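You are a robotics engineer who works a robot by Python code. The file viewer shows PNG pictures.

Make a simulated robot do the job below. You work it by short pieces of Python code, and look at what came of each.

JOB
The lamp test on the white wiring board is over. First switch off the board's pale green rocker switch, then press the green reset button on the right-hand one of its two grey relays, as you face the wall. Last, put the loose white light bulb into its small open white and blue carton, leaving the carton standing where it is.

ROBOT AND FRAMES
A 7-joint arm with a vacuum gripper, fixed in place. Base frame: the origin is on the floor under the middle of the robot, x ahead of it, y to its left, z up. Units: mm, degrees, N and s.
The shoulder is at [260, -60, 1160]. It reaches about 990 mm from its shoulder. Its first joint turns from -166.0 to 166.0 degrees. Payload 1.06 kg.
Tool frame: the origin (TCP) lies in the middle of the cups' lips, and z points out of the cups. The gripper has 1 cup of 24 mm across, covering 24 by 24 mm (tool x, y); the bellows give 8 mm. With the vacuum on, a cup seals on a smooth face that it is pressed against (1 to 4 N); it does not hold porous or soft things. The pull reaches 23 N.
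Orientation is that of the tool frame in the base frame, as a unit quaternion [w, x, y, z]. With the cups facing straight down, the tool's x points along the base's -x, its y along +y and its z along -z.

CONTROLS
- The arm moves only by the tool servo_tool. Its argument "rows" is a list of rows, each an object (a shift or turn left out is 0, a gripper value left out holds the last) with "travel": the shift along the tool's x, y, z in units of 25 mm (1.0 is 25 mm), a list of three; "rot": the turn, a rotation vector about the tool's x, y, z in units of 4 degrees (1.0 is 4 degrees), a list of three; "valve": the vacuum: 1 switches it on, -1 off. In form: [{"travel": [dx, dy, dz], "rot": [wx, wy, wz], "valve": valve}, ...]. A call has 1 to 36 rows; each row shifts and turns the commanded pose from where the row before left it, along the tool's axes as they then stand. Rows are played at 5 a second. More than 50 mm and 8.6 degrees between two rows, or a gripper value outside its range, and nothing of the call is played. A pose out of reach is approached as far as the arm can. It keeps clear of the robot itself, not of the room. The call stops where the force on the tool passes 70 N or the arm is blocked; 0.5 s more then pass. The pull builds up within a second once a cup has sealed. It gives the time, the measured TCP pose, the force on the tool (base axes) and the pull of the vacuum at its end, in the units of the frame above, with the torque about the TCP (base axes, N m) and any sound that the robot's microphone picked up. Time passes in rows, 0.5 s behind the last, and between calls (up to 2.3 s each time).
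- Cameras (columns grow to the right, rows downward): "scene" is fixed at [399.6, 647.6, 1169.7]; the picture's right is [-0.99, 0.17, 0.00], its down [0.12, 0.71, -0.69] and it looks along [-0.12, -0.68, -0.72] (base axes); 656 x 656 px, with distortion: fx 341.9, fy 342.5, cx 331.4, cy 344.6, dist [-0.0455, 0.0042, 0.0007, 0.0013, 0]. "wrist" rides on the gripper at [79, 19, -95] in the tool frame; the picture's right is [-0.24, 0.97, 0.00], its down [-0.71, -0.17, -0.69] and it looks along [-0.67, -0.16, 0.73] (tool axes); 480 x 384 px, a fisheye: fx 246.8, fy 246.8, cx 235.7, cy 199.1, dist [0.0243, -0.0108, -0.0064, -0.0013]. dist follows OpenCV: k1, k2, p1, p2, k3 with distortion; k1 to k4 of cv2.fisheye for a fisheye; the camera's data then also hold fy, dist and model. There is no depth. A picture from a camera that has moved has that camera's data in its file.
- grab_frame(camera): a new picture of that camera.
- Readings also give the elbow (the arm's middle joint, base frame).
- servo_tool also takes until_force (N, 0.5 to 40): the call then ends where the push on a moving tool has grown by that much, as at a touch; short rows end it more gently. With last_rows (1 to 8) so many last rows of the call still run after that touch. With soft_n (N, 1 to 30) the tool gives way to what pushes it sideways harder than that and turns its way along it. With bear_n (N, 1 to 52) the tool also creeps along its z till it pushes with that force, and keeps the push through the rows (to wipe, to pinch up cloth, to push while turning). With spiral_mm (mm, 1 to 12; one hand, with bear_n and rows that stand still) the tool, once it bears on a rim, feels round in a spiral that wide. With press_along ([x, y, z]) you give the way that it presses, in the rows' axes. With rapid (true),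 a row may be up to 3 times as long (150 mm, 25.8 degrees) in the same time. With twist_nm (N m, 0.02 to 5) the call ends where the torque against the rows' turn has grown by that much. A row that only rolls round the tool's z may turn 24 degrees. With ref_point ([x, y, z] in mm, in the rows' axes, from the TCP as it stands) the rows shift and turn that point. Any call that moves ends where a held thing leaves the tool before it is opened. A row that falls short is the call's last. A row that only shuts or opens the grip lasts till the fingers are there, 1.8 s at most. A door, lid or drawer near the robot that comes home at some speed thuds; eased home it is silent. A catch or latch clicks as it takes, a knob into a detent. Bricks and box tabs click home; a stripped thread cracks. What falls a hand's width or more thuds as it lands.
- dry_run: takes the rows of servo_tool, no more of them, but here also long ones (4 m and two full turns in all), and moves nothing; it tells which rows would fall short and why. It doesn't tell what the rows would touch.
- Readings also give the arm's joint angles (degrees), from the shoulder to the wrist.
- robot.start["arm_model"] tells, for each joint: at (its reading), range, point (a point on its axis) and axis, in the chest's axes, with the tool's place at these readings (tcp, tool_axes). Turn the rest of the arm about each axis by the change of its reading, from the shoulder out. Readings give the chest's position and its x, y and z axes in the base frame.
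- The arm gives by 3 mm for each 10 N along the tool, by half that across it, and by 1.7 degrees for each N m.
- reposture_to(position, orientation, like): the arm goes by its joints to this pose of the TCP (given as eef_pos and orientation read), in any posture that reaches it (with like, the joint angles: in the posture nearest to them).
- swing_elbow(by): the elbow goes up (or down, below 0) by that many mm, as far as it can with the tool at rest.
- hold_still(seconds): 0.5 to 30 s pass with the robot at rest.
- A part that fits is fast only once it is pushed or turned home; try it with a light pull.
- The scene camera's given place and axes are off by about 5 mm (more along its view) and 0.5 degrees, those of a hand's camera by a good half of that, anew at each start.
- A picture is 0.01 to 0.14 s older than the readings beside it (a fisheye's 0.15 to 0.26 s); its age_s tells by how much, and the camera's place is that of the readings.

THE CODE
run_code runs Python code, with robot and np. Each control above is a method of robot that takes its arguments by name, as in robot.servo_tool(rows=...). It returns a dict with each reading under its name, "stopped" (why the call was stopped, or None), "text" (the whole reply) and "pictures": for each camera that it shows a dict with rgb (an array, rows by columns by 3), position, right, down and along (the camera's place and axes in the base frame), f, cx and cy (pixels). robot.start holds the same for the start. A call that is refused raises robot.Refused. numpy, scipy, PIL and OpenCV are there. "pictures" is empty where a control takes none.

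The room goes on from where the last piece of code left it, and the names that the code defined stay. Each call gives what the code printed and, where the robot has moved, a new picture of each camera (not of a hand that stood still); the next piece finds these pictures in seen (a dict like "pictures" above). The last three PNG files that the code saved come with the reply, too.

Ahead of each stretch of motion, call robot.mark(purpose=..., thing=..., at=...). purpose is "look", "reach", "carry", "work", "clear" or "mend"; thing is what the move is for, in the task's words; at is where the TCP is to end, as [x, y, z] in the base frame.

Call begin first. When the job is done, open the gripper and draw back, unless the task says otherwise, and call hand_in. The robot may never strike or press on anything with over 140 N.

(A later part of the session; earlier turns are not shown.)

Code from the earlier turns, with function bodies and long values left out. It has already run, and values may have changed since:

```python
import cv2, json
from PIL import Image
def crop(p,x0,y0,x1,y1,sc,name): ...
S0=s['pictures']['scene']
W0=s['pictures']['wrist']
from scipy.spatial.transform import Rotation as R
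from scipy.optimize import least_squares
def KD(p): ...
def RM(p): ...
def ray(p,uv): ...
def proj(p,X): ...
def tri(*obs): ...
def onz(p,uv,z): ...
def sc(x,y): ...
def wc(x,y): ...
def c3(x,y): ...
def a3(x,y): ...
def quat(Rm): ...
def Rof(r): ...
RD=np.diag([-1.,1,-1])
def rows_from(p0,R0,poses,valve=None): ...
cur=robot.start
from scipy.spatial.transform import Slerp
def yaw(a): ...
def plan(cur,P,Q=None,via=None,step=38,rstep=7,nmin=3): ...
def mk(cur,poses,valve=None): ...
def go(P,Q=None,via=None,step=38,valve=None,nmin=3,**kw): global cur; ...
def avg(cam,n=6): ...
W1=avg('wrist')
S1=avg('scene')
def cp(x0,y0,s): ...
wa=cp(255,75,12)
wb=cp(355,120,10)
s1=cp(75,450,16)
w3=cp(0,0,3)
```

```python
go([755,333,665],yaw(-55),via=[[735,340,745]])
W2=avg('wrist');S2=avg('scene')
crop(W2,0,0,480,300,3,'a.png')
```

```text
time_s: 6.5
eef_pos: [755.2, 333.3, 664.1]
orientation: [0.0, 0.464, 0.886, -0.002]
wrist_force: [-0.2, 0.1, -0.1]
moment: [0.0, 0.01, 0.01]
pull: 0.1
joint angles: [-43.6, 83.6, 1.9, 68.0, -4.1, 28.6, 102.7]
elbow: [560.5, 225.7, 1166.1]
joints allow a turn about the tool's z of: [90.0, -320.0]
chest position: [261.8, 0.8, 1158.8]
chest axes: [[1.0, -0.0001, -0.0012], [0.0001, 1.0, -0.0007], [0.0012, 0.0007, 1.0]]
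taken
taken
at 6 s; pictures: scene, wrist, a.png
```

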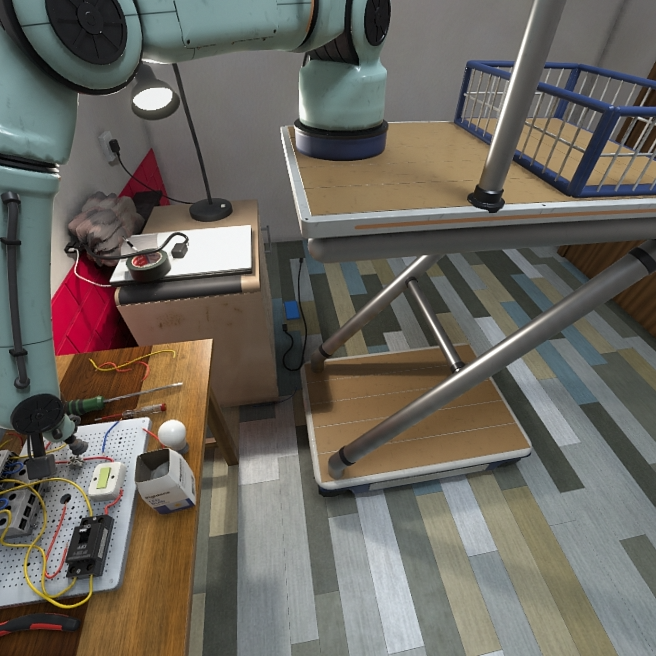

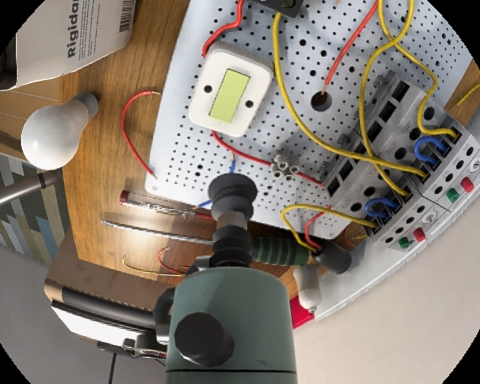

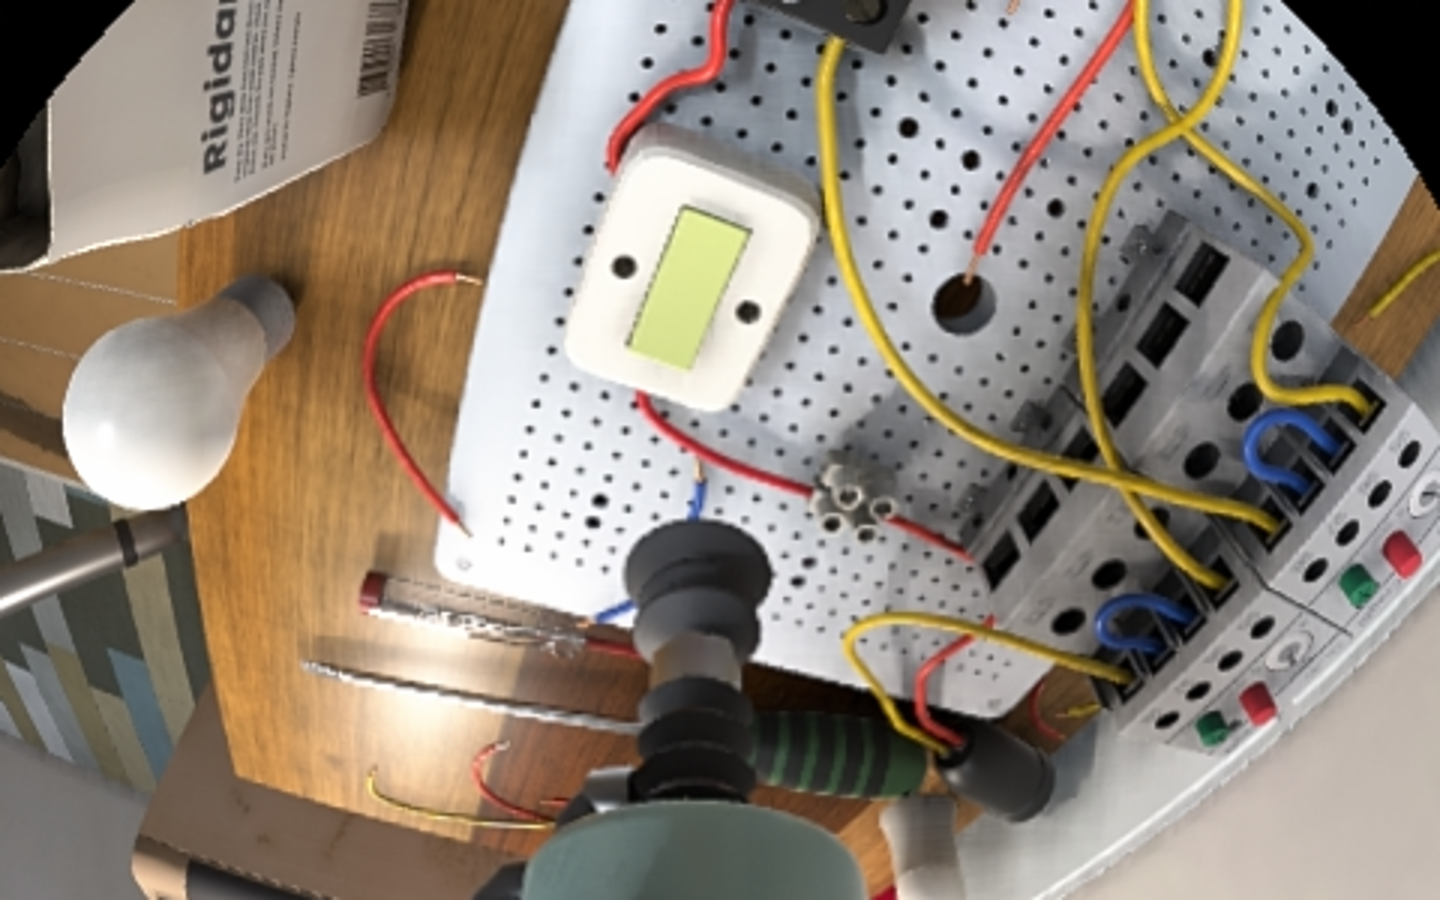

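```python
def blob(p,uv,r=3):
    g=p['rgb'].astype(float).mean(2);u,v=uv
    for _ in range(6):
        Y,X=np.mgrid[0:g.shape[0],0:g.shape[1]];m=(X-u)**2+(Y-v)**2<=r*r
        vals=g[m];th=vals.min()+0.6*(np.percentile(vals,85)-vals.min());w=np.clip(th-vals,0,None)
        u=(X[m]*w).sum()/w.sum();v=(Y[m]*w).sum()/w.sum()
    return (u,v)
F={}
def add(n,**o):
    F.setdefault(n,{})
    for k,v in o.items():
        F[n][k]=blob(V[k],v[0],v[1]) if v[1] else v[0]
V={'W0':W0,'W1':W1,'W2':W2,'S':S0}
add('scrA',W1=(wa(336,482),4),W2=(w3(623,266),6),S=(s1(604,432),3))
add('scrB',W1=(wa(590,592),4),W2=(w3(747,312),6),S=(s1(322,465),3))
add('h1',W1=(w3(999,268),3),W2=(w3(908,127),5),S=(c3(645,696),2.5))
add('h2',W1=(w3(1012,311),3),W2=(w3(938,218),5),S=(c3(583,622),2.5))
add('h3',W1=(w3(1032,286),3),W2=(w3(970,159),5),S=(c3(557,708),2.5))
add('h4',W1=(w3(1075,312),3),W2=(w3(1055,207),5),S=(c3(428,728),2.5))
add('h5',W1=(w3(795,478),2.5),W2=(w3(599,500),3.5),S=(c3(960,100),2.2))
add('h6',W1=(w3(788,493),2.5),W2=(w3(593,521),3.5),S=(c3(966,66),2.2))
add('h7',W1=(w3(918,522),2.2),W2=(w3(809,562),3),S=(c3(657,139),2.2))
add('r1',W1=(wb(52,645),5),W2=(w3(1068,620),8),S=(c3(215,253),5))
add('r2',W1=(wb(132,548),5),W2=(w3(1108,573),8),S=(c3(180,340),5))
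add('r4',W1=(wb(305,325),6),W2=(w3(1201,460),9),S=(c3(100,535),5))
add('r6',W1=(wb(470,98),6),W2=(w3(1287,340),9),S=(c3(22,733),5))
for i,(a,b) in enumerate([((258,843),(1166,719)),((318,779),(1197,691)),((377,712),(1230,660)),((435,645),(1262,627)),((532,530),(1315,569)),((592,455),(1347,532)),((651,381),(1379,493)),((711,304),(1409,453))]):
    add('t%d'%i,W1=(wb(*a),4),W2=(w3(*b),6))
add('sdtip',W0=(wc(45,288),0),W1=(w3(540,600),0),W2=(w3(301,665),0),S=(sc(728,15),0))
add('tester',W0=(wc(172,305),0),W1=(w3(615,543),0),W2=(w3(372,592),0),S=(sc(655,108),0))
add('tcorner',W0=((121.5,208),0),W1=(w3(424,708),0),W2=(w3(234,773),0),S=((212.5,339),0))
for n,o in F.items():
    print(n,tri((W1,o['W1']),(W2,o['W2'])), tri(*[(V[k],u) for k,u in o.items()]))
crop(W2,200,160,270,240,12,'a.png')
crop(W2,365,170,480,265,10,'b.png')
crop(W2,180,35,285,145,9,'c.png')
```

```text
scrA (array([727. , 353.8, 598. ]), [0.1, 0.1]) (array([726.6, 357.2, 605.7]), [2.4, 0.9, 2.4])
scrB (array([756.1, 354.6, 601.1]), [0.2, 0.2]) (array([754.7, 357.7, 608.2]), [1.9, 0.9, 2.3])
h1 (array([777.9, 406.5, 573.8]), [0.5, 0.5]) (array([777.2, 407.8, 579.7]), [1.8, 2.0, 3.4])
h2 (array([794.6, 389.3, 576.5]), [0.5, 0.5]) (array([793.4, 391. , 582.7]), [1.8, 2.0, 3.5])
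h3 (array([795.8, 406.7, 573.5]), [0.6, 0.6]) (array([794.7, 407.9, 579.9]), [1.8, 2.2, 3.7])
h4 (array([823.7, 406.8, 571.4]), [0.5, 0.5]) (array([822.1, 407.7, 577.8]), [1.7, 2.2, 3.8])
h5 (array([742.2, 275.8, 579.3]), [0.2, 0.2]) (array([740.8, 282. , 588.5]), [2.3, 0.8, 1.6])
h6 (array([742.6, 266.1, 578.3]), [0.2, 0.2]) (array([741.2, 272.6, 587.6]), [2.3, 1.0, 1.6])
h7 (array([809.7, 279.3, 583.1]), [0.4, 0.4]) (array([803.6, 287.7, 596.5]), [2.2, 1.3, 2.2])
r1 (array([867.7, 319.4, 626.1]), [0.8, 0.8]) (array([892.6, 305.6, 602.9]), [2.0, 2.3, 2.2])
r2 (array([869.7, 336.9, 623.9]), [1.0, 1.0]) (array([895.6, 324.6, 599.7]), [2.1, 1.6, 2.1])
r4 (array([896.5, 370.3, 596.3]), [0.5, 0.5]) (array([885.6, 372.8, 608.9]), [1.7, 1.3, 2.7])
r6 (array([883. , 414.9, 608.4]), [0.0, 0.0]) (array([877.9, 414.7, 615.5]), [1.5, 1.6, 3.0])
t0 (array([903.6, 315.5, 649.1]), [1.0, 1.0]) (array([903.6, 315.5, 649.1]), [1.0, 1.0])
t1 (array([904.6, 328.2, 648.2]), [1.0, 1.0]) (array([904.6, 328.2, 648.2]), [1.0, 1.0])
t2 (array([906.1, 340.9, 646.9]), [1.1, 1.1]) (array([906.1, 340.9, 646.9]), [1.1, 1.1])
t3 (array([908.4, 353.4, 645. ]), [1.0, 1.0]) (array([908.4, 353.4, 645. ]), [1.0, 1.0])
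t4 (array([909.5, 375.1, 643.7]), [0.8, 0.8]) (array([909.5, 375.1, 643.7]), [0.8, 0.8])
t5 (array([910.2, 388.7, 643.1]), [0.7, 0.7]) (array([910.2, 388.7, 643.1]), [0.7, 0.7])
t6 (array([910.3, 402.5, 642.7]), [0.6, 0.6]) (array([910.3, 402.5, 642.7]), [0.6, 0.6])
t7 (array([909.7, 416.2, 642.9]), [0.5, 0.5]) (array([909.7, 416.2, 642.9]), [0.5, 0.5])
sdtip (array([645.5, 154.1, 580.4]), [1.1, 1.1]) (array([644.9, 142.7, 571.8]), [4.3, 1.9, 3.7, 4.3])
tester (array([673.7, 203.7, 575.2]), [1.0, 1.0]) (array([674.9, 197.9, 569.6]), [3.8, 0.3, 3.1, 5.6])
tcorner (array([589. ,  10.1, 568.4]), [2.7, 2.7]) (array([588. ,   4.4, 562.9]), [5.2, 4.0, 2.8, 5.2])
at 6 s; pictures: a.png, b.png, c.png
```

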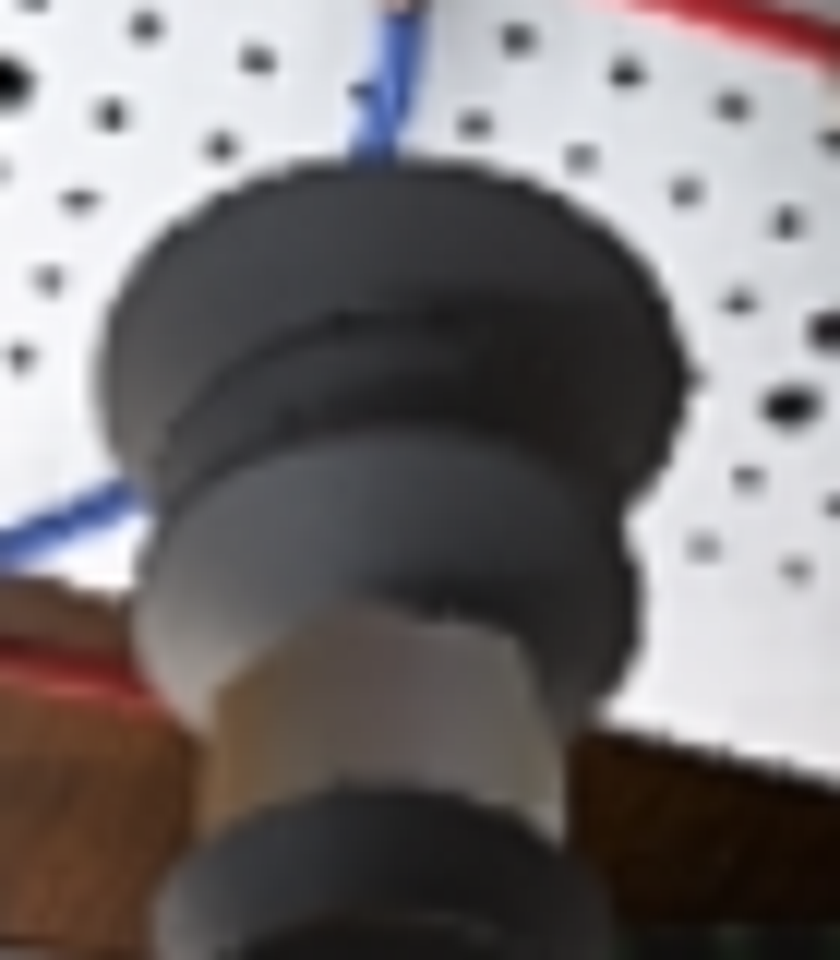

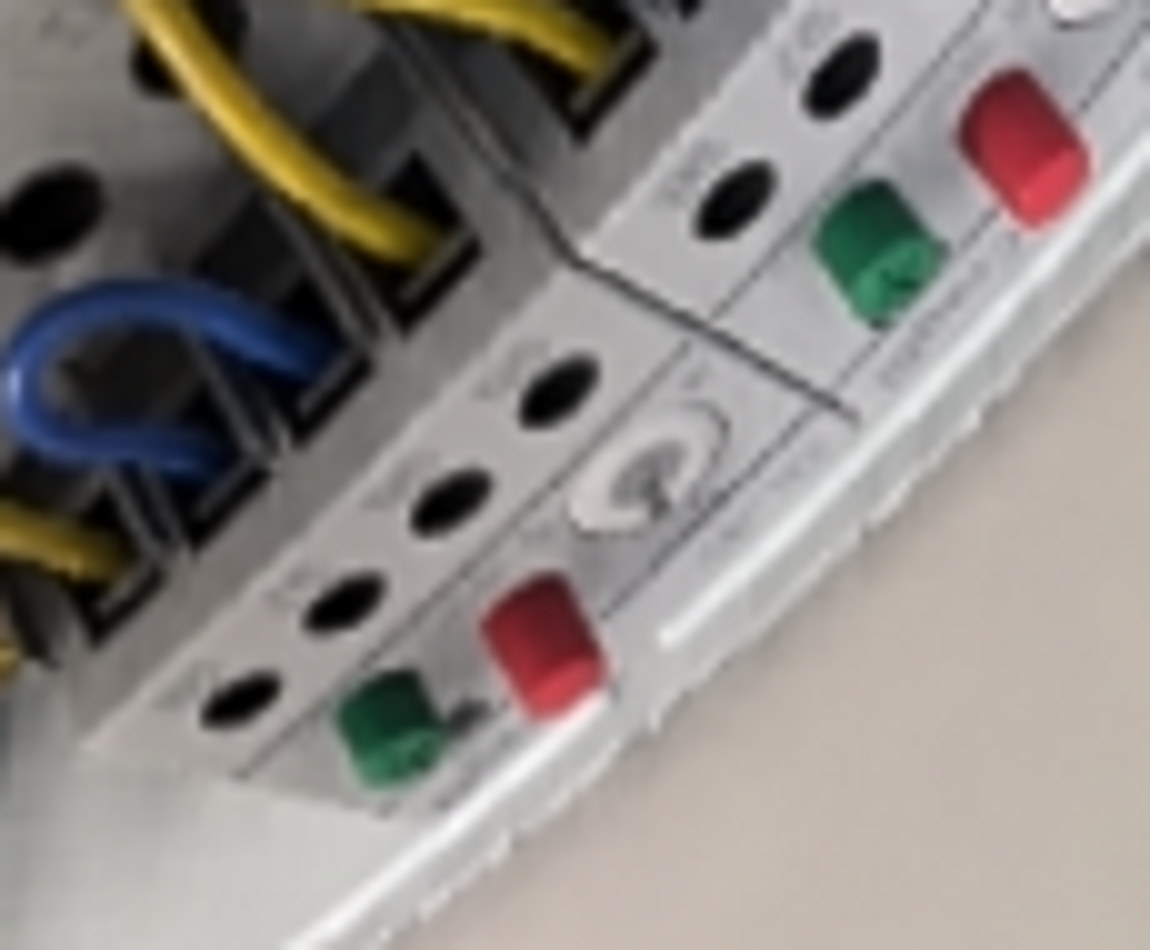

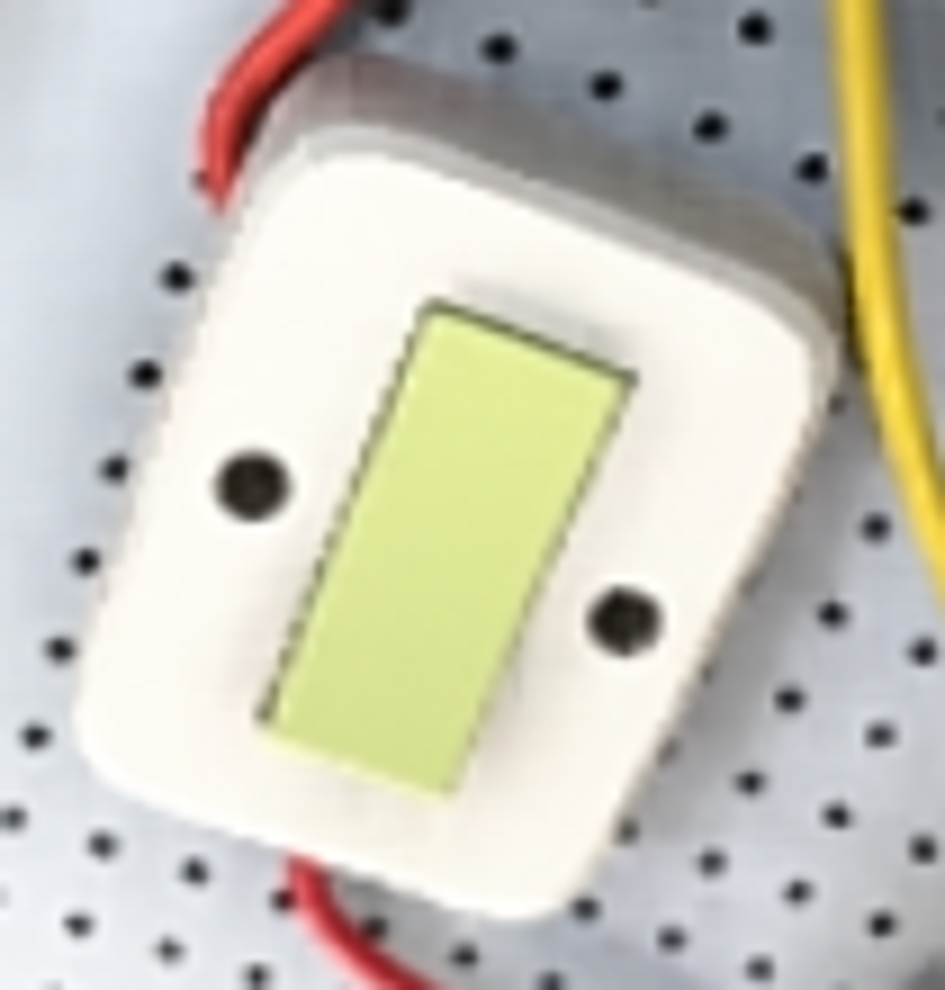

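```python
from PIL import ImageDraw
CM=np.array([79.,19,-95])
# nominal mount from start readings
R0=Rof(robot.start); Mt=R0.T@(W0['position']-np.array(robot.start['eef_pos'])); Mr=R0.T@RM(W0)
print(Mt,Mr)
R2=Rof(cur); print(R2.T@(W2['position']-np.array(cur['eef_pos'])),R2.T@RM(W2))
def toolpose(W):
    Rt=RM(W)@Mr.T; return W['position']-Rt@Mt,Rt
def circ(P,Rt,r=12,z=0,n=48):
    a=np.linspace(0,2*np.pi,n);return np.array(P)+(Rt@np.stack([r*np.cos(a),r*np.sin(a),z+0*a])).T
def ov(p,x0,y0,x1,y1,s,curves,name=None):
    im=Image.fromarray(p['rgb'][y0:y1,x0:x1]).resize(((x1-x0)*s,(y1-y0)*s),Image.BICUBIC);d=ImageDraw.Draw(im)
    for c in curves:
        u=(proj(p,c)+.5-[x0,y0])*s
        if len(u)==1: d.ellipse([u[0,0]-3,u[0,1]-3,u[0,0]+3,u[0,1]+3],outline='magenta')
        else: d.line([tuple(a) for a in u],fill='magenta',width=1)
    if name: im.save(name)
    return im
ims=[]
for S,W in((S0,W0),(S1,W1),(S2,W2)):
    P,Rt=toolpose(W);u=proj(S,P)[0];x,y=int(u[0])-22,int(u[1])-22;print(P,u,x,y)
    ims.append(np.array(ov(S,x,y,x+44,y+44,11,[circ(P,Rt)])))
Image.fromarray(np.hstack(ims)).save('a.png')
P,Rt=toolpose(W2);ov(W2,200,160,270,240,12,[circ(P,Rt),[P]],'b.png')
```

```text
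[ 80.08964001  17.6        -94.74001036] [[-0.23662822 -0.70564559 -0.66788575]
 [ 0.97159957 -0.17268442 -0.16178497]
 [-0.00117061 -0.6872004   0.72646696]]
[ 78.06334045  18.9584475  -95.21277302] [[-0.23426455 -0.70896209 -0.66520138]
 [ 0.9721721  -0.16997106 -0.16121799]
 [ 0.00123246 -0.68445788  0.72905136]]
[260.6 441.8 955.7] [443.39925248 327.3482857 ] 421 305
[662.17980163 369.2645588  778.16882127] [100.9183387 423.4812642] 78 401
[757.31352791 332.73578355 664.25841018] [ 81.65630728 448.76618137] 59 426
at 6 s; pictures: a.png, b.png
```

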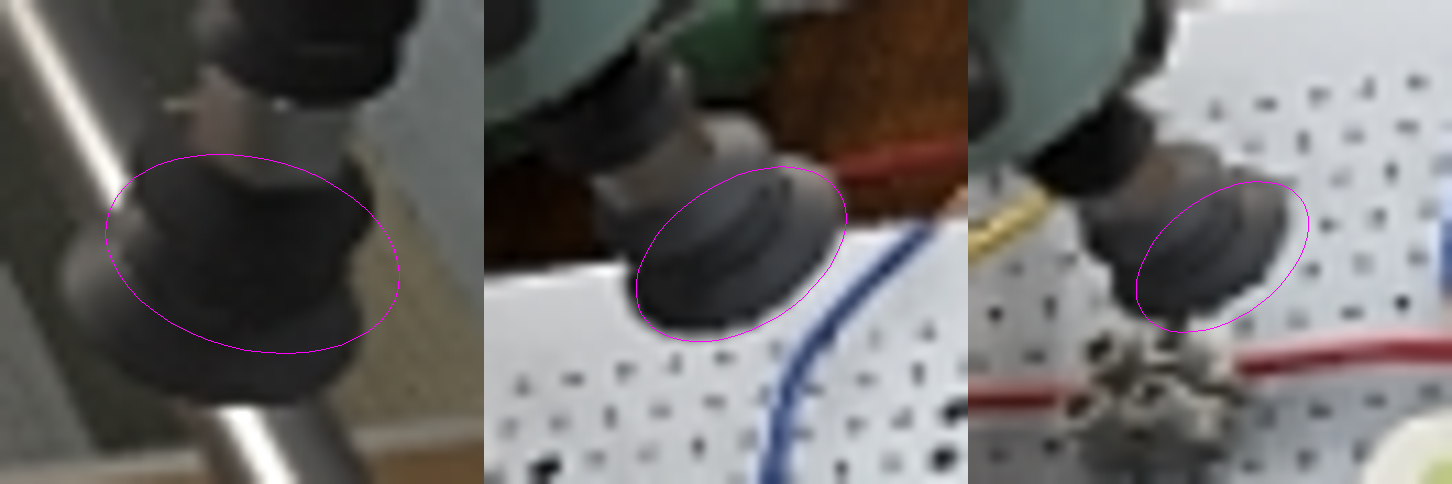

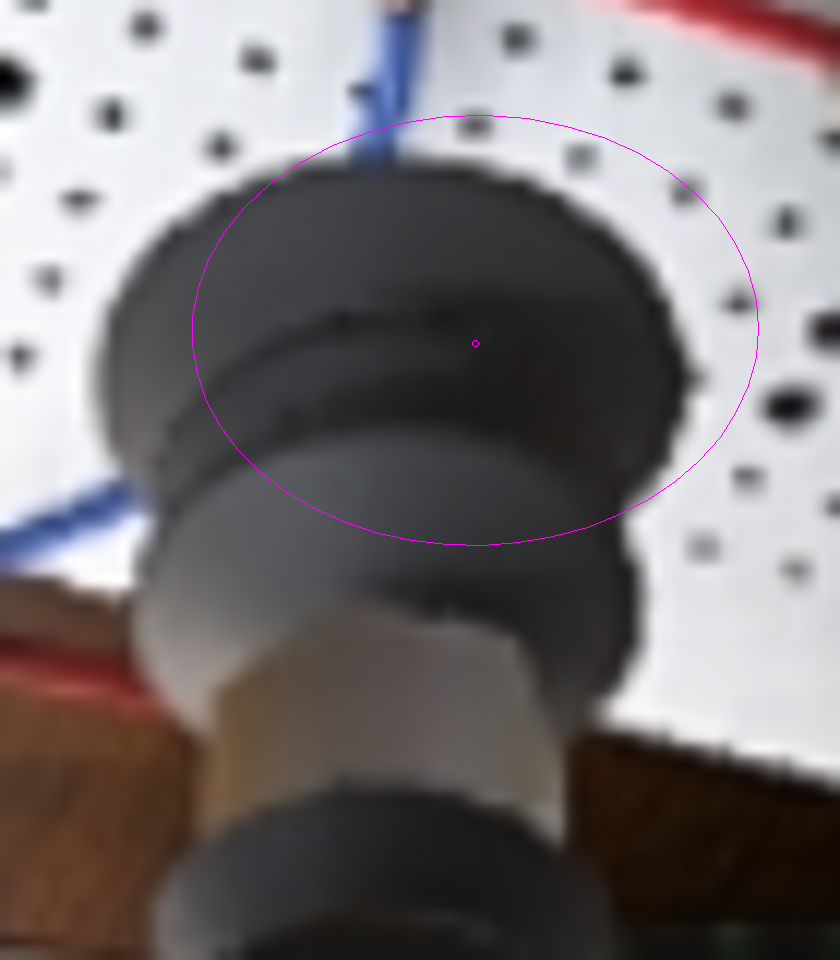

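```python
ph=np.arcsin(0.2355);ca=0.7277;sa=np.sqrt(1-ca*ca)
rt=np.array([-np.sin(ph),np.cos(ph),0]);al=np.array([-sa*np.cos(ph),-sa*np.sin(ph),ca]);Mr=np.array([rt,np.cross(al,rt),al]).T;Mt=np.array([78.8,19.1,-95])
RDG={'W0':robot.start,'W1':{'eef_pos':[659.4,368.2,778.8],'orientation':[0,.46,.888,0]},'W2':cur}
for k in RDG:
    P,Rt=toolpose(V[k]);print(k,P.round(1),RDG[k]['eef_pos'],R.from_matrix(Rt@RD.T).as_euler('zyx',degrees=True).round(2),R.from_matrix(Rof(RDG[k])@RD.T).as_euler('zyx',degrees=True).round(2))
cc=cp(200,160,12)
lipW=[cc(*u) for u in [(94,372),(110,295),(170,228),(270,174),(400,156),(520,178),(620,235),(675,310),(691,380),(672,462),(115,455)]]
lipS={'W0':[cp(421,305,11)(*u) for u in [(60,285),(72,245),(95,350),(160,388),(235,403),(310,390),(358,340)]],
      'W1':[cp(78,401,11)(u[0]-484,u[1]) for u in [(627,280),(640,315),(690,333),(760,315),(820,262),(841,210)]],
      'W2':[cp(59,426,11)(u[0]-968,u[1]) for u in [(1113,280),(1130,312),(1215,306),(1265,265),(1289,212),(1275,182)]]}
PL={'board':['h1','h2','h3','h4','h5','h6','h7'],'top':['t%d'%i for i in range(8)],'sw':['scrA','scrB']}
for n in ('r1','r2','r4','r6'): F.pop(n,None)
SIG={'sdtip':1.,'tester':1.,'tcorner':1.}
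def cam_with(p,pos,Rm):
    q=dict(p);q['position']=pos;q['right'],q['down'],q['along']=Rm.T;return q
def rv(v): return R.from_rotvec(v,degrees=True).as_matrix()
def BA(verbose=True):
    wk=[k for k in V if k!='S'];names=list(F)
    X0=np.array([tri(*[(V[k],u) for k,u in F[n].items()])[0] for n in names])
    def build(x):
        C={};T={}
        for i,k in enumerate(wk):
            P,Rt=toolpose(V[k]);d=x[12+6*i:18+6*i];P=P+d[:3];Rt=rv(d[3:])@Rt;T[k]=(P,Rt)
            C[k]=cam_with(V[k],P+Rt@(Mt+x[:3]),Rt@rv(x[3:6])@Mr)
        C['S']=cam_with(V['S'],V['S']['position']+x[6:9],rv(x[9:12])@RM(V['S']))
        return C,T,dict(zip(names,x[12+6*len(wk):].reshape(-1,3)))
    def res(x):
        C,T,X=build(x);r=[x[:3]/2.5,x[3:6]/.3,x[6:9]/5,x[9:12]/.5]
        for i,k in enumerate(wk):
            d=x[12+6*i:18+6*i];r+=[d[:3]/.7,d[3:]/.12,(T[k][0]-RDG[k]['eef_pos'])/.8,R.from_matrix(T[k][1]@Rof(RDG[k]).T).as_rotvec(degrees=True)/.15]
        for k in C:
            ns=[n for n in names if k in F[n]]
            if ns: r.append(((proj(C[k],[X[n] for n in ns])-[F[n][k] for n in ns])/np.array([SIG.get(n,.3) for n in ns])[:,None]).ravel())
        def lip(c,t,us,s):
            o=[]
            for u in us:
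                a,d=ray(c,u);a=t[1].T@(a-t[0]);d=t[1].T@d;q=a-d*a[2]/d[2];o.append((np.hypot(q[0],q[1])-12)/s)
            return np.array(o)
        r.append(lip(C['W2'],T['W2'],lipW,.4))
        for k in lipS: r.append(lip(C['S'],T[k],lipS[k],1.2))
        for g in PL.values():
            z=np.array([X[n][2] for n in g if n in X]);r.append((z-z.mean())/.2)
        r+=extra(C,T,X)
        return np.concatenate(r)
    x=np.r_[np.zeros(12+6*len(wk)),X0.ravel()]
    so=least_squares(res,x,loss='soft_l1',f_scale=2,x_scale='jac');x=so.x
    C,T,X=build(x);sd=np.sqrt(np.diag(np.linalg.pinv(so.jac.T@so.jac)))[12+6*len(wk):].reshape(-1,3)
    print('cost',so.cost,len(so.fun)-len(x),'mount',x[:6].round(2),'scene',x[6:12].round(2))
    for i,k in enumerate(wk): print(k,x[12+6*i:18+6*i].round(2),T[k][0].round(1))
    if verbose:
        for n,s_ in zip(names,sd): print(n,X[n].round(1),s_.round(1),[round(float(np.linalg.norm(proj(C[k],X[n])[0]-u)),1) for k,u in F[n].items()])
    return C,T,X
extra=lambda C,T,X:[]
w2b=cp(365,170,10);w2c=cp(180,35,9)
add('c1',W1=(wa(345,665),0),W2=(w2c(265,738),0),S=(s1(545,280),0))
add('c2',W1=(wa(458,716),0),W2=(w2c(450,797),0),S=(s1(418,290),0))
add('c3',W1=(wa(490,372),0),W2=(w2c(430,308),0),S=(s1(485,595),0))
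add('c4',W1=(wa(610,422),0),W2=(w2c(632,382),0),S=(s1(350,603),0))
add('green',W1=(wb(370,881),0),W2=(w2b(405,757),0))
add('red',W1=(wb(458,832),0),W2=(w2b(565,684),0))
for n in ('c1','c2','c3','c4','green','red'): SIG[n]=.6
C,T,X=BA()
```

```text
W0 [259.5 440.3 955.6] [260.6, 441.8, 955.7] [-0.07 -0.    0.04] [ 0.    0.11 -0.  ]
W1 [660.3 369.3 778.1] [659.4, 368.2, 778.8] [-5.47e+01 -2.00e-02 -3.00e-02] [-54.77   0.    -0.  ]
W2 [755.4 332.8 664.2] [755.2, 333.3, 664.1] [-55.21   0.21  -0.12] [-55.28   0.11  -0.2 ]
cost 25.087377464282103 129 mount [-0.59  1.53  3.74 -0.02  0.07 -0.11] scene [1.17 0.42 5.55 0.13 0.85 0.03]
W0 [ 0.63  0.69  0.06 -0.05  0.01  0.03] [260.1 441.  955.6]
W1 [-0.66 -0.6   0.1   0.06  0.03 -0.22] [659.6 368.7 778.2]
W2 [ 0.01  0.3   0.12 -0.04 -0.07  0.16] [755.4 333.1 664.3]
scrA [728.7 353.9 592.7] [0.7 0.9 1.5] [0.3, 0.1, 0.1]
scrB [758.7 353.6 592.8] [0.8 0.9 1.5] [0.2, 0.1, 0.1]
h1 [778.9 407.2 570.5] [0.9 0.9 1.5] [0.1, 0.1, 0.3]
h2 [796.8 389.6 570.5] [0.9 0.9 1.5] [0.1, 0.1, 0.1]
h3 [796.7 407.4 570.5] [1.  0.9 1.5] [0.0, 0.1, 0.1]
h4 [823.3 407.7 570.5] [1.1 0.9 1.5] [0.1, 0.0, 0.1]
h5 [744.7 273.3 570.6] [0.8 1.2 1.5] [0.1, 0.1, 0.3]
h6 [744.9 264.  570.5] [0.8 1.2 1.5] [0.1, 0.0, 0.1]
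h7 [815.8 274.2 570.5] [1.  1.2 1.5] [0.1, 0.1, 0.1]
t0 [906.  315.6 644.4] [2.1 1.5 1.7] [0.0, 0.0]
t1 [905.8 328.9 644.4] [2.  1.4 1.7] [0.0, 0.0]
t2 [905.4 342.2 644.4] [2.  1.3 1.7] [0.2, 0.1]
t3 [905.1 355.5 644.4] [2.  1.2 1.7] [0.1, 0.1]
t4 [904.6 377.1 644.4] [2.  1.1 1.7] [0.0, 0.0]
t5 [904.3 390.4 644.4] [2.  1.1 1.7] [0.0, 0.0]
t6 [904.  403.8 644.4] [2.  1.1 1.7] [0.1, 0.0]
t7 [903.6 417.  644.4] [2.  1.1 1.7] [0.0, 0.0]
sdtip [644.5 143.  567.2] [1.4 2.6 2.7] [0.4, 1.5, 0.6, 0.7]
tester [674.6 198.6 565.3] [1.2 2.3 2.7] [0.4, 0.7, 0.5, 0.4]
tcorner [588.    2.4 558. ] [1.8 3.7 3.2] [1.7, 1.4, 0.2, 0.4]
c1 [735.8 338.1 600.6] [0.8 1.2 2.2] [0.2, 0.3, 0.5]
c2 [751.1 336.6 597.4] [0.9 1.3 2.5] [0.1, 0.0, 0.1]
c3 [736.1 372.  595.2] [0.8 1.  2.2] [0.2, 0.2, 0.1]
c4 [751.8 371.2 591.9] [1.  1.1 2.6] [0.4, 0.4, 1.2]
green [923.4 320.  650.3] [5.8 2.9 3.7] [0.4, 0.3]
red [926.7 335.7 653.7] [5.8 2.4 3.5] [0.1, 0.0]
at 6 s; pictures: none, as the robot has not moved
```

```python
robot.mark(purpose='reach',thing='pale green rocker switch',at=[744,332,610])
go([744,332,610],yaw(-55),via=[[744,332,635]],step=25)
W3=avg('wrist');S3=avg('scene');RDG['W3']=cur
crop(W3,120,20,480,300,4,'a.png')
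```

```text
time_s: 7.6
eef_pos: [744.3, 332.2, 610.2]
orientation: [0.001, 0.461, 0.888, 0.0]
wrist_force: [0.5, -0.3, -0.6]
moment: [-0.03, -0.01, 0.01]
pull: 0.0
joint angles: [-44.3, 90.2, 1.8, 62.9, -4.5, 26.7, 103.1]
elbow: [553.5, 229.2, 1117.5]
joints allow a turn about the tool's z of: [90.0, -320.0]
chest position: [261.8, 0.8, 1158.8]
chest axes: [[1.0, 0.0, -0.0012], [0.0, 1.0, -0.0007], [0.0012, 0.0007, 1.0]]
taken
taken
at 8 s; pictures: scene, wrist, a.png
```

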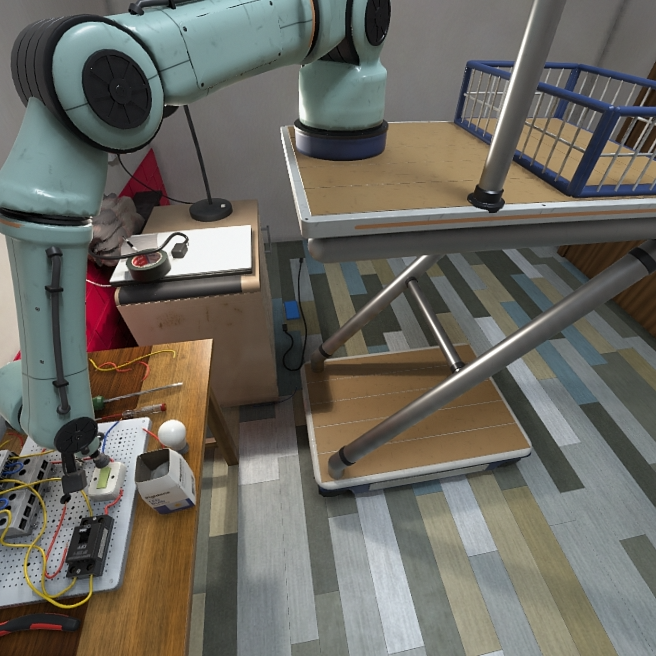

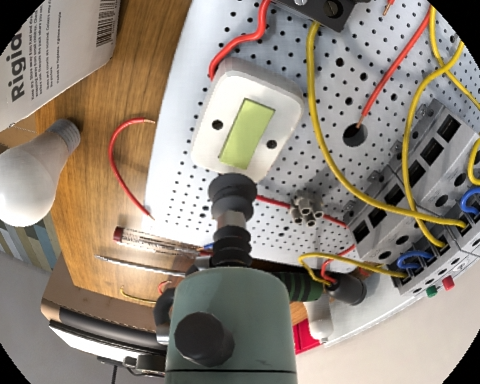

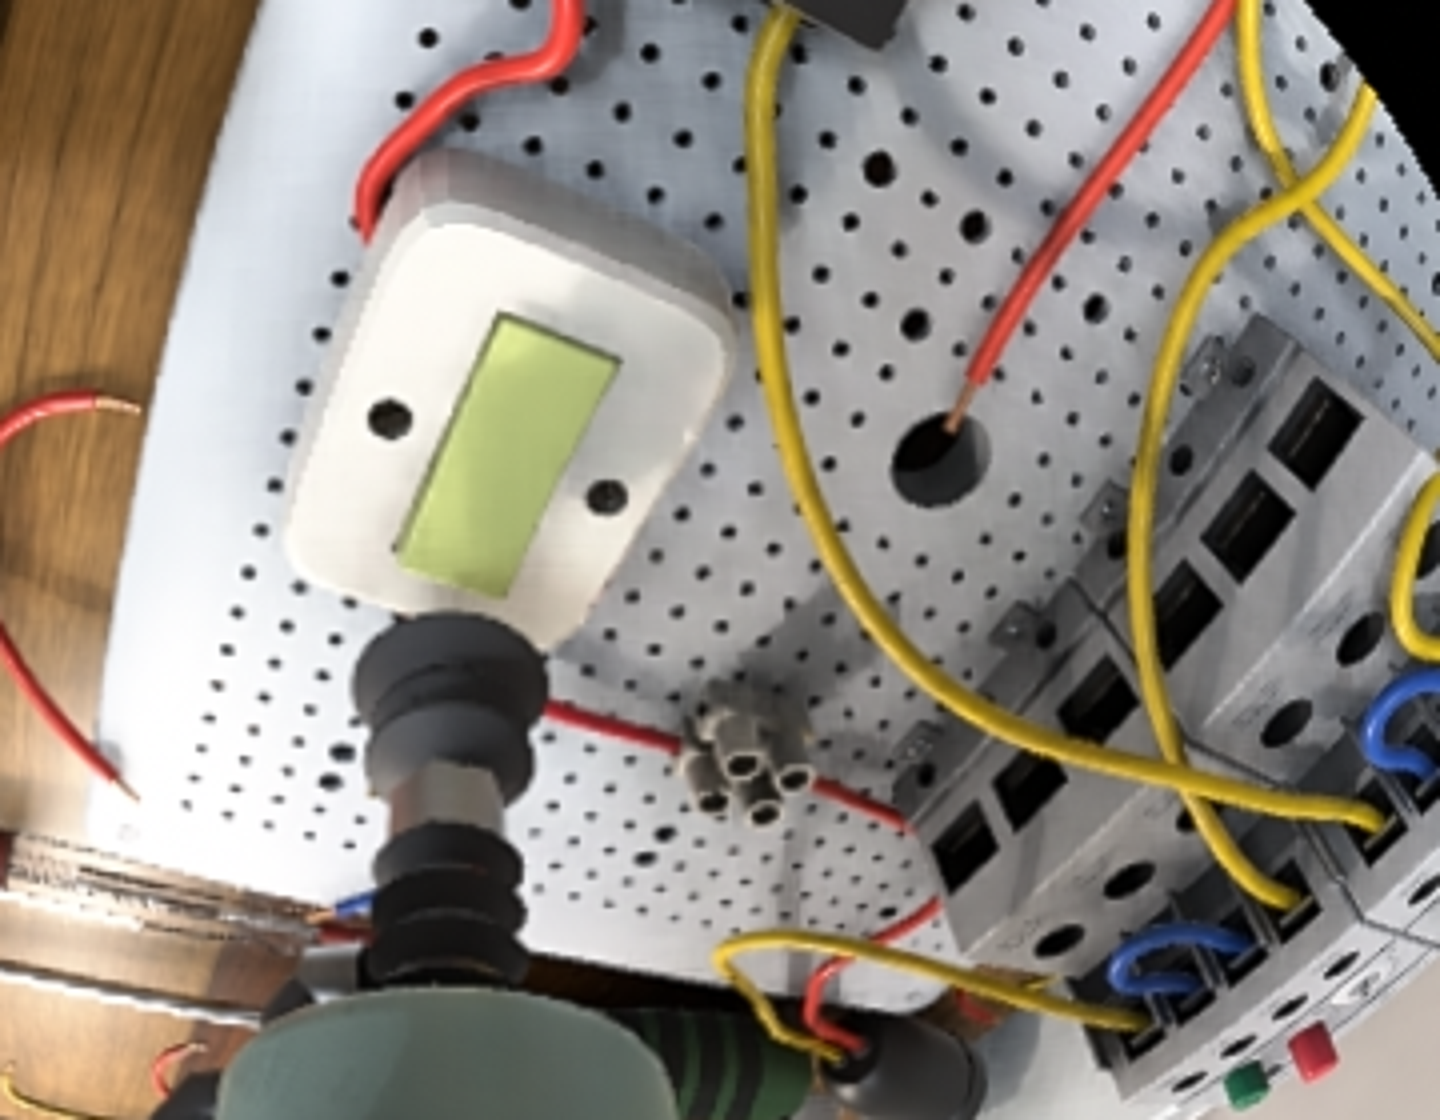

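```python
V['W3']=W3;w4=cp(120,20,4)
for n,u,r in [('scrA',(390,418),8),('scrB',(606,496),8),('h1',(878,169),6),('h2',(915,324),6),('h3',(975,227),6),('h4',(1095,308),5),('h5',(341,751),4),('h6',(331,781),4),('h7',(665,833),3.5),('t0',(1189,1082),5),('t1',(1238,1046),5),('t2',(1290,1006),5),('t3',(1342,964),5)]:
    add(n,W3=(w4(*u),r))
for n,u in [('c1',(398,566)),('c2',(503,598)),('c3',(503,316)),('c4',(619,363))]: add(n,W3=(w4(*u),0))
C,T,X=BA()
crop(W3,390,230,480,310,12,'a.png')
```

```text
cost 37.635046723397934 169 mount [-1.13  1.62  3.81 -0.01  0.24 -0.02] scene [2.15 0.81 6.22 0.18 1.03 0.  ]
W0 [ 0.51  0.65  0.17 -0.04  0.01  0.04] [260.  440.9 955.8]
W1 [-0.92 -0.42 -0.25  0.04  0.07 -0.16] [659.4 368.9 777.8]
W2 [-0.24  0.51 -0.91 -0.05 -0.07  0.24] [755.2 333.3 663.2]
W3 [ 0.56 -0.67  1.3   0.01  0.03 -0.11] [744.9 332.2 612.3]
scrA [728.4 353.8 590.8] [0.5 0.8 1.4] [0.3, 0.1, 0.2, 0.0]
scrB [758.5 353.6 590.8] [0.6 0.8 1.4] [0.2, 0.0, 0.1, 0.1]
h1 [778.9 407.3 568. ] [0.7 0.8 1.4] [0.1, 0.1, 0.2, 0.1]
h2 [796.9 389.6 568.1] [0.8 0.8 1.4] [0.1, 0.1, 0.1, 0.1]
h3 [796.7 407.5 568. ] [0.8 0.8 1.4] [0.1, 0.1, 0.1, 0.2]
h4 [823.5 407.8 568. ] [0.9 0.8 1.4] [0.0, 0.1, 0.1, 0.1]
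h5 [744.6 272.7 568.1] [0.6 1.1 1.4] [0.1, 0.3, 0.3, 0.2]
h6 [744.7 263.5 568. ] [0.6 1.1 1.4] [0.1, 0.1, 0.2, 0.1]
h7 [816.  273.8 568.1] [0.8 1.1 1.4] [0.0, 0.3, 0.0, 0.2]
t0 [905.7 315.7 642.9] [1.2 1.2 1.4] [0.1, 0.0, 0.1]
t1 [905.4 329.  642.9] [1.2 1.1 1.4] [0.0, 0.0, 0.1]
t2 [905.2 342.3 642.9] [1.2 1.1 1.4] [0.1, 0.1, 0.0]
t3 [904.8 355.5 642.9] [1.2 1.1 1.4] [0.1, 0.0, 0.0]
t4 [904.4 377.2 642.9] [1.3 1.  1.4] [0.0, 0.0]
t5 [904.2 390.5 642.9] [1.3 1.  1.4] [0.0, 0.0]
t6 [903.9 403.9 642.9] [1.3 1.  1.4] [0.1, 0.0]
t7 [903.6 417.1 642.9] [1.3 1.  1.4] [0.0, 0.0]
sdtip [643.9 142.2 565. ] [1.4 2.6 2.7] [0.6, 1.5, 0.6, 0.6]
tester [674.  197.9 563.1] [1.1 2.3 2.7] [0.5, 0.6, 0.5, 0.4]
tcorner [587.1   1.1 555.7] [1.8 3.7 3.1] [1.6, 1.3, 0.2, 0.3]
c1 [735.5 338.  598.3] [0.6 1.2 1.9] [0.3, 0.5, 0.5, 0.3]
c2 [750.7 336.6 595.8] [0.7 1.2 2. ] [0.2, 0.2, 0.1, 0.1]
c3 [735.9 372.1 592.8] [0.7 0.9 2.1] [0.4, 0.2, 0.3, 0.4]
c4 [751.6 371.3 590.3] [0.8 1.  2.4] [0.5, 0.3, 1.1, 0.2]
green [923.4 319.9 648.6] [5.7 2.8 3.6] [0.4, 0.2]
red [926.6 335.7 652. ] [5.6 2.4 3.5] [0.1, 0.0]
at 8 s; pictures: a.png
```

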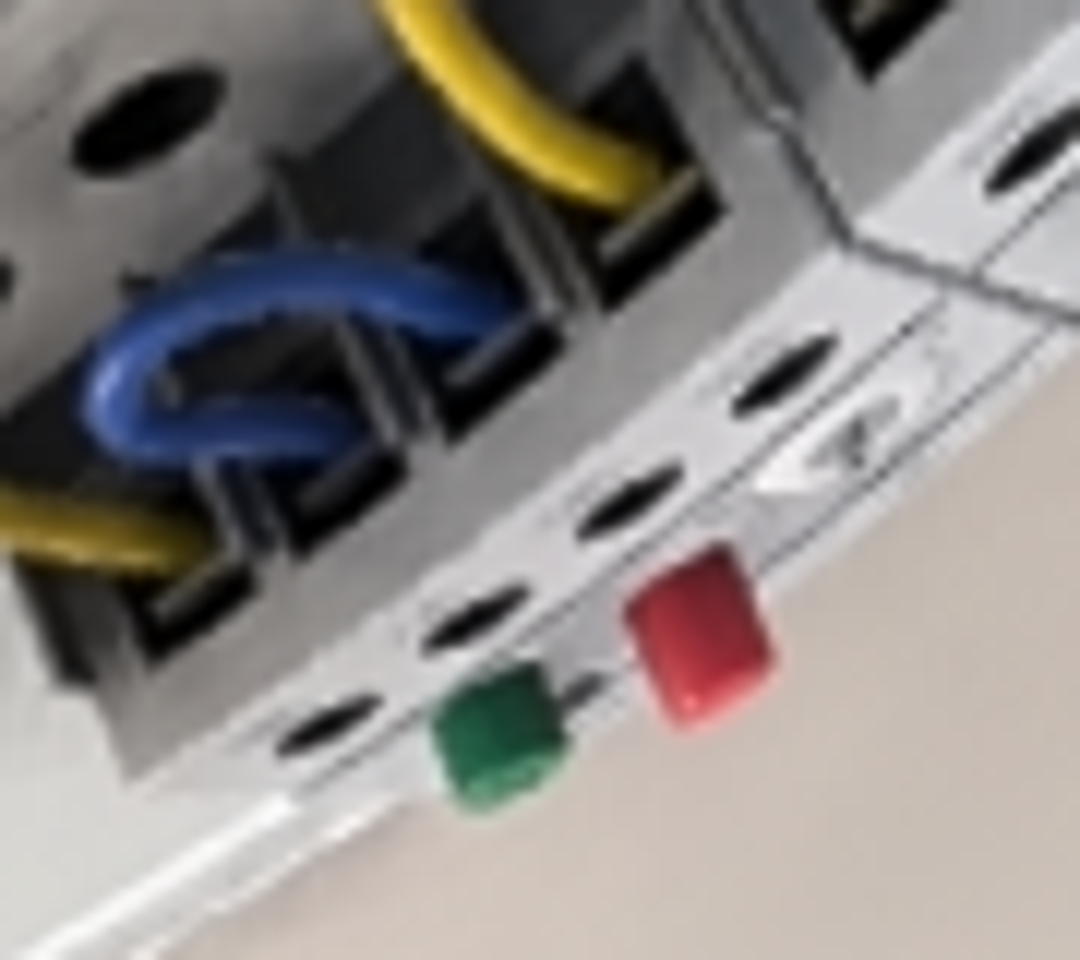

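```python
robot.mark(purpose='work',thing='pale green rocker switch',at=[744,332,590])
cur=robot.servo_tool(rows=[{'travel':[0,0,0.16]}]*2+[{'travel':[0,0,0.08]}]*11,until_force=8)
print(cur['text'])
W4=avg('wrist',3);S4=avg('scene',3)
crop(W4,170,60,330,220,6,'a.png')
```

```text
time_s: 10.3
eef_pos: [744.1, 331.6, 590.1]
orientation: [0.001, 0.461, 0.888, 0.002]
wrist_force: [-1.3, -2.8, 5.5]
moment: [0.11, 0.04, -0.02]
pull: 0.0
joint angles: [-44.1, 93.3, 2.1, 59.6, -4.9, 26.8, 103.1]
elbow: [553.7, 226.8, 1095.1]
joints allow a turn about the tool's z of: [90.0, -310.0]
chest position: [261.6, 0.6, 1158.8]
chest axes: [[1.0, 0.0, -0.0011], [0.0, 1.0, -0.0005], [0.0011, 0.0005, 1.0]]
heard: click
stopped in row 11: the force on the tool changed by as much as was asked; the commanded pose now lies on the row's line, as far along as the tool got
taken
taken
at 10 s; pictures: scene, wrist, a.png
```

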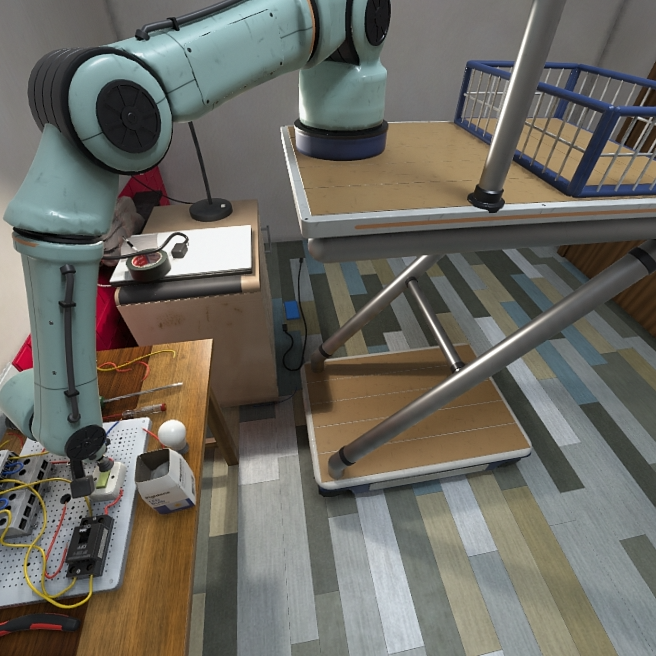

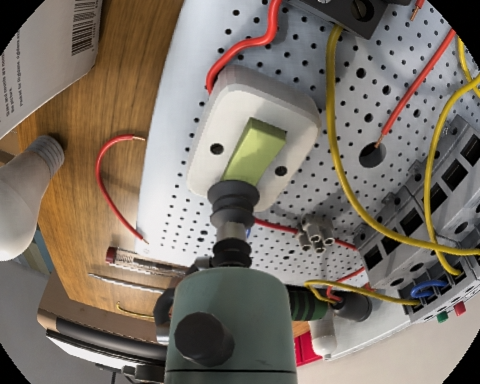

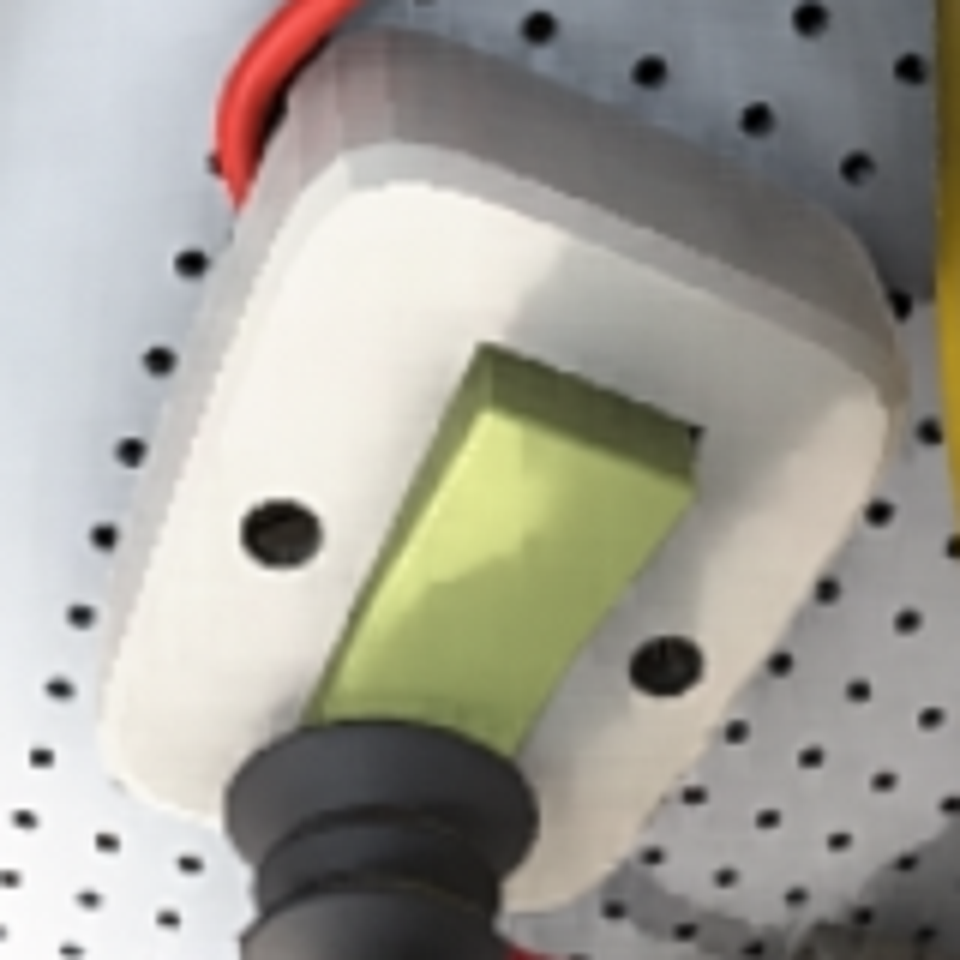

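```python
def addview(k,W,rd,rad):
    V[k]=W;RDG[k]=rd
    P,Rt=toolpose(W);c=corr(W)
    for n,mm in rad.items():
        u=proj(c,X[n])[0];r=mm*246.8/np.linalg.norm(X[n]-c['position'])+2
        if 10<u[0]<470 and 10<u[1]<374:
            b=blob(W,u,r);d=np.hypot(*(np.array(b)-u));print(n,np.round(u,1),np.round(np.array(b)-u,1))
            if d<5: F[n][k]=b
def corr(W):
    P,Rt=toolpose(W);P2,R2=T['W2'];c=C['W2']
    return cam_with(W,P+Rt@R2.T@(c['position']-P2),Rt@R2.T@RM(c))
addview('W4',W4,cur,dict(scrA=3,scrB=3,h1=2.3,h2=2.3,h3=2.3,h4=2.3,h5=2,h6=2,h7=2))
C,T,X=BA(False);print(X['scrA'],X['t0'])
def cyl(x,y,r,z0,z1): return [circ([x,y,z0],np.eye(3),r),circ([x,y,z1],np.eye(3),r)]
def support(c,pts,dirs): return (proj(c,pts)@dirs.T).max(0)
dirs=np.array([[np.cos(a),np.sin(a)] for a in np.linspace(0,2*np.pi,16,endpoint=False)])
def sil(W,u,col,h=14):
    x0,y0=int(u[0])-h,int(u[1])-h;im=cv2.resize(W['rgb'][y0:y0+2*h,x0:x0+2*h],None,fx=8,fy=8,interpolation=cv2.INTER_CUBIC).astype(float)
    m=((im[...,1]-im[...,0]>14)&(im[...,0]<115)) if col=='g' else ((im[...,0]-im[...,1]>35)&(im[...,1]<120))
    n,l,st,ce=cv2.connectedComponentsWithStats(m.astype(np.uint8));i=1+np.argmax(st[1:,4]);Y,Xx=np.nonzero(l==i)
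    return (np.stack([x0+(Xx+.5)/8-.5,y0+(Y+.5)/8-.5],1)@dirs.T).max(0)
zt=X['t0'][2];BT={}
for col,p0 in(('g',[923,320]),('r',[923,338])):
    ks=['W1','W2','W3','W4'];ob={k:sil(V[k],proj(C[k],p0+[zt+4])[0],col) for k in ks}
    so=least_squares(lambda q:np.concatenate([support(C[k],np.vstack(cyl(q[0],q[1],q[2],zt,q[3])),dirs)-ob[k] for k in ks]),p0+[4,zt+8])
    BT[col]=so.x;print(col,so.x.round(1),np.std(so.fun))
print('relay corner',onz(C['W2'],w2b(78,745),zt),onz(C['W2'],w2b(860,418),zt))
def lean(a,az=0,yw=-55):
    ax=np.array([np.sin(np.radians(az)),-np.cos(np.radians(az)),0]);return rv(ax*a)@yaw(yw)
print(lean(15)[:,2])
for a in (6,9,12,15,18,21):
    print(a,robot.dry_run(rows=mk(cur,[([780,330,700],yaw(-55)),([922,315,680],lean(a)),([926,315,638],lean(a))]))['text'])
```

```text
scrA [216.1 146.3] [0.1 2. ]
scrB [279. 168.] [1.4 2.6]
h1 [357.6  71.9] [2.6 0.8]
h2 [365.3 115.9] [2.5 1.5]
h3 [382.9  88.7] [2.7 1. ]
h4 [413.3 111.6] [2.6 1.3]
h5 [203.5 229.5] [0.1 2.6]
h6 [200.2 236.8] [0.1 2.4]
h7 [290.2 249. ] [0.9 2.4]
cost 43.05567427539345 193 mount [-0.94  1.53  3.64 -0.06  0.22 -0.04] scene [1.35 0.24 5.7  0.18 0.91 0.05]
W0 [ 0.65  0.66  0.13 -0.05 -0.    0.04] [260.1 440.9 955.7]
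W1 [-0.78 -0.51 -0.1   0.03  0.05 -0.15] [659.5 368.8 778. ]
W2 [-0.33  0.63 -0.14 -0.05 -0.08  0.25] [755.1 333.4 664. ]
W3 [ 0.54 -0.5   2.37  0.    0.02 -0.11] [744.9 332.4 613.4]
W4 [-0.13 -0.16 -1.14  0.03  0.03 -0.03] [744.  331.4 588.8]
[728.23154692 354.28684688 592.32868183] [904.62795676 316.56127757 644.59983744]
g [921.6 320.7   4.1 650.7] 0.4624661117492834
r [926.7 335.9   4.1 653.2] 0.3643123348969623
relay corner [892.2 306.6 644.6] [945.4 368.2 644.6]
[ 0.25881905  0.         -0.96592583]
6 would fall short: row 3 (row 3: the arm is stretched; short by 38.0 mm and 0.0 degrees; no clear posture reaches the last pose from here)
9 would fall short: row 3 (row 3: the arm is stretched; short by 19.0 mm and 0.0 degrees; no clear posture reaches the last pose from here; it does with the tool turned by [17.0, -25.0, 3.0] degrees about the base axes)
12 every row is in reach
15 every row is in reach
18 every row is in reach
21 every row is in reach
at 10 s; pictures: scene, wrist
```

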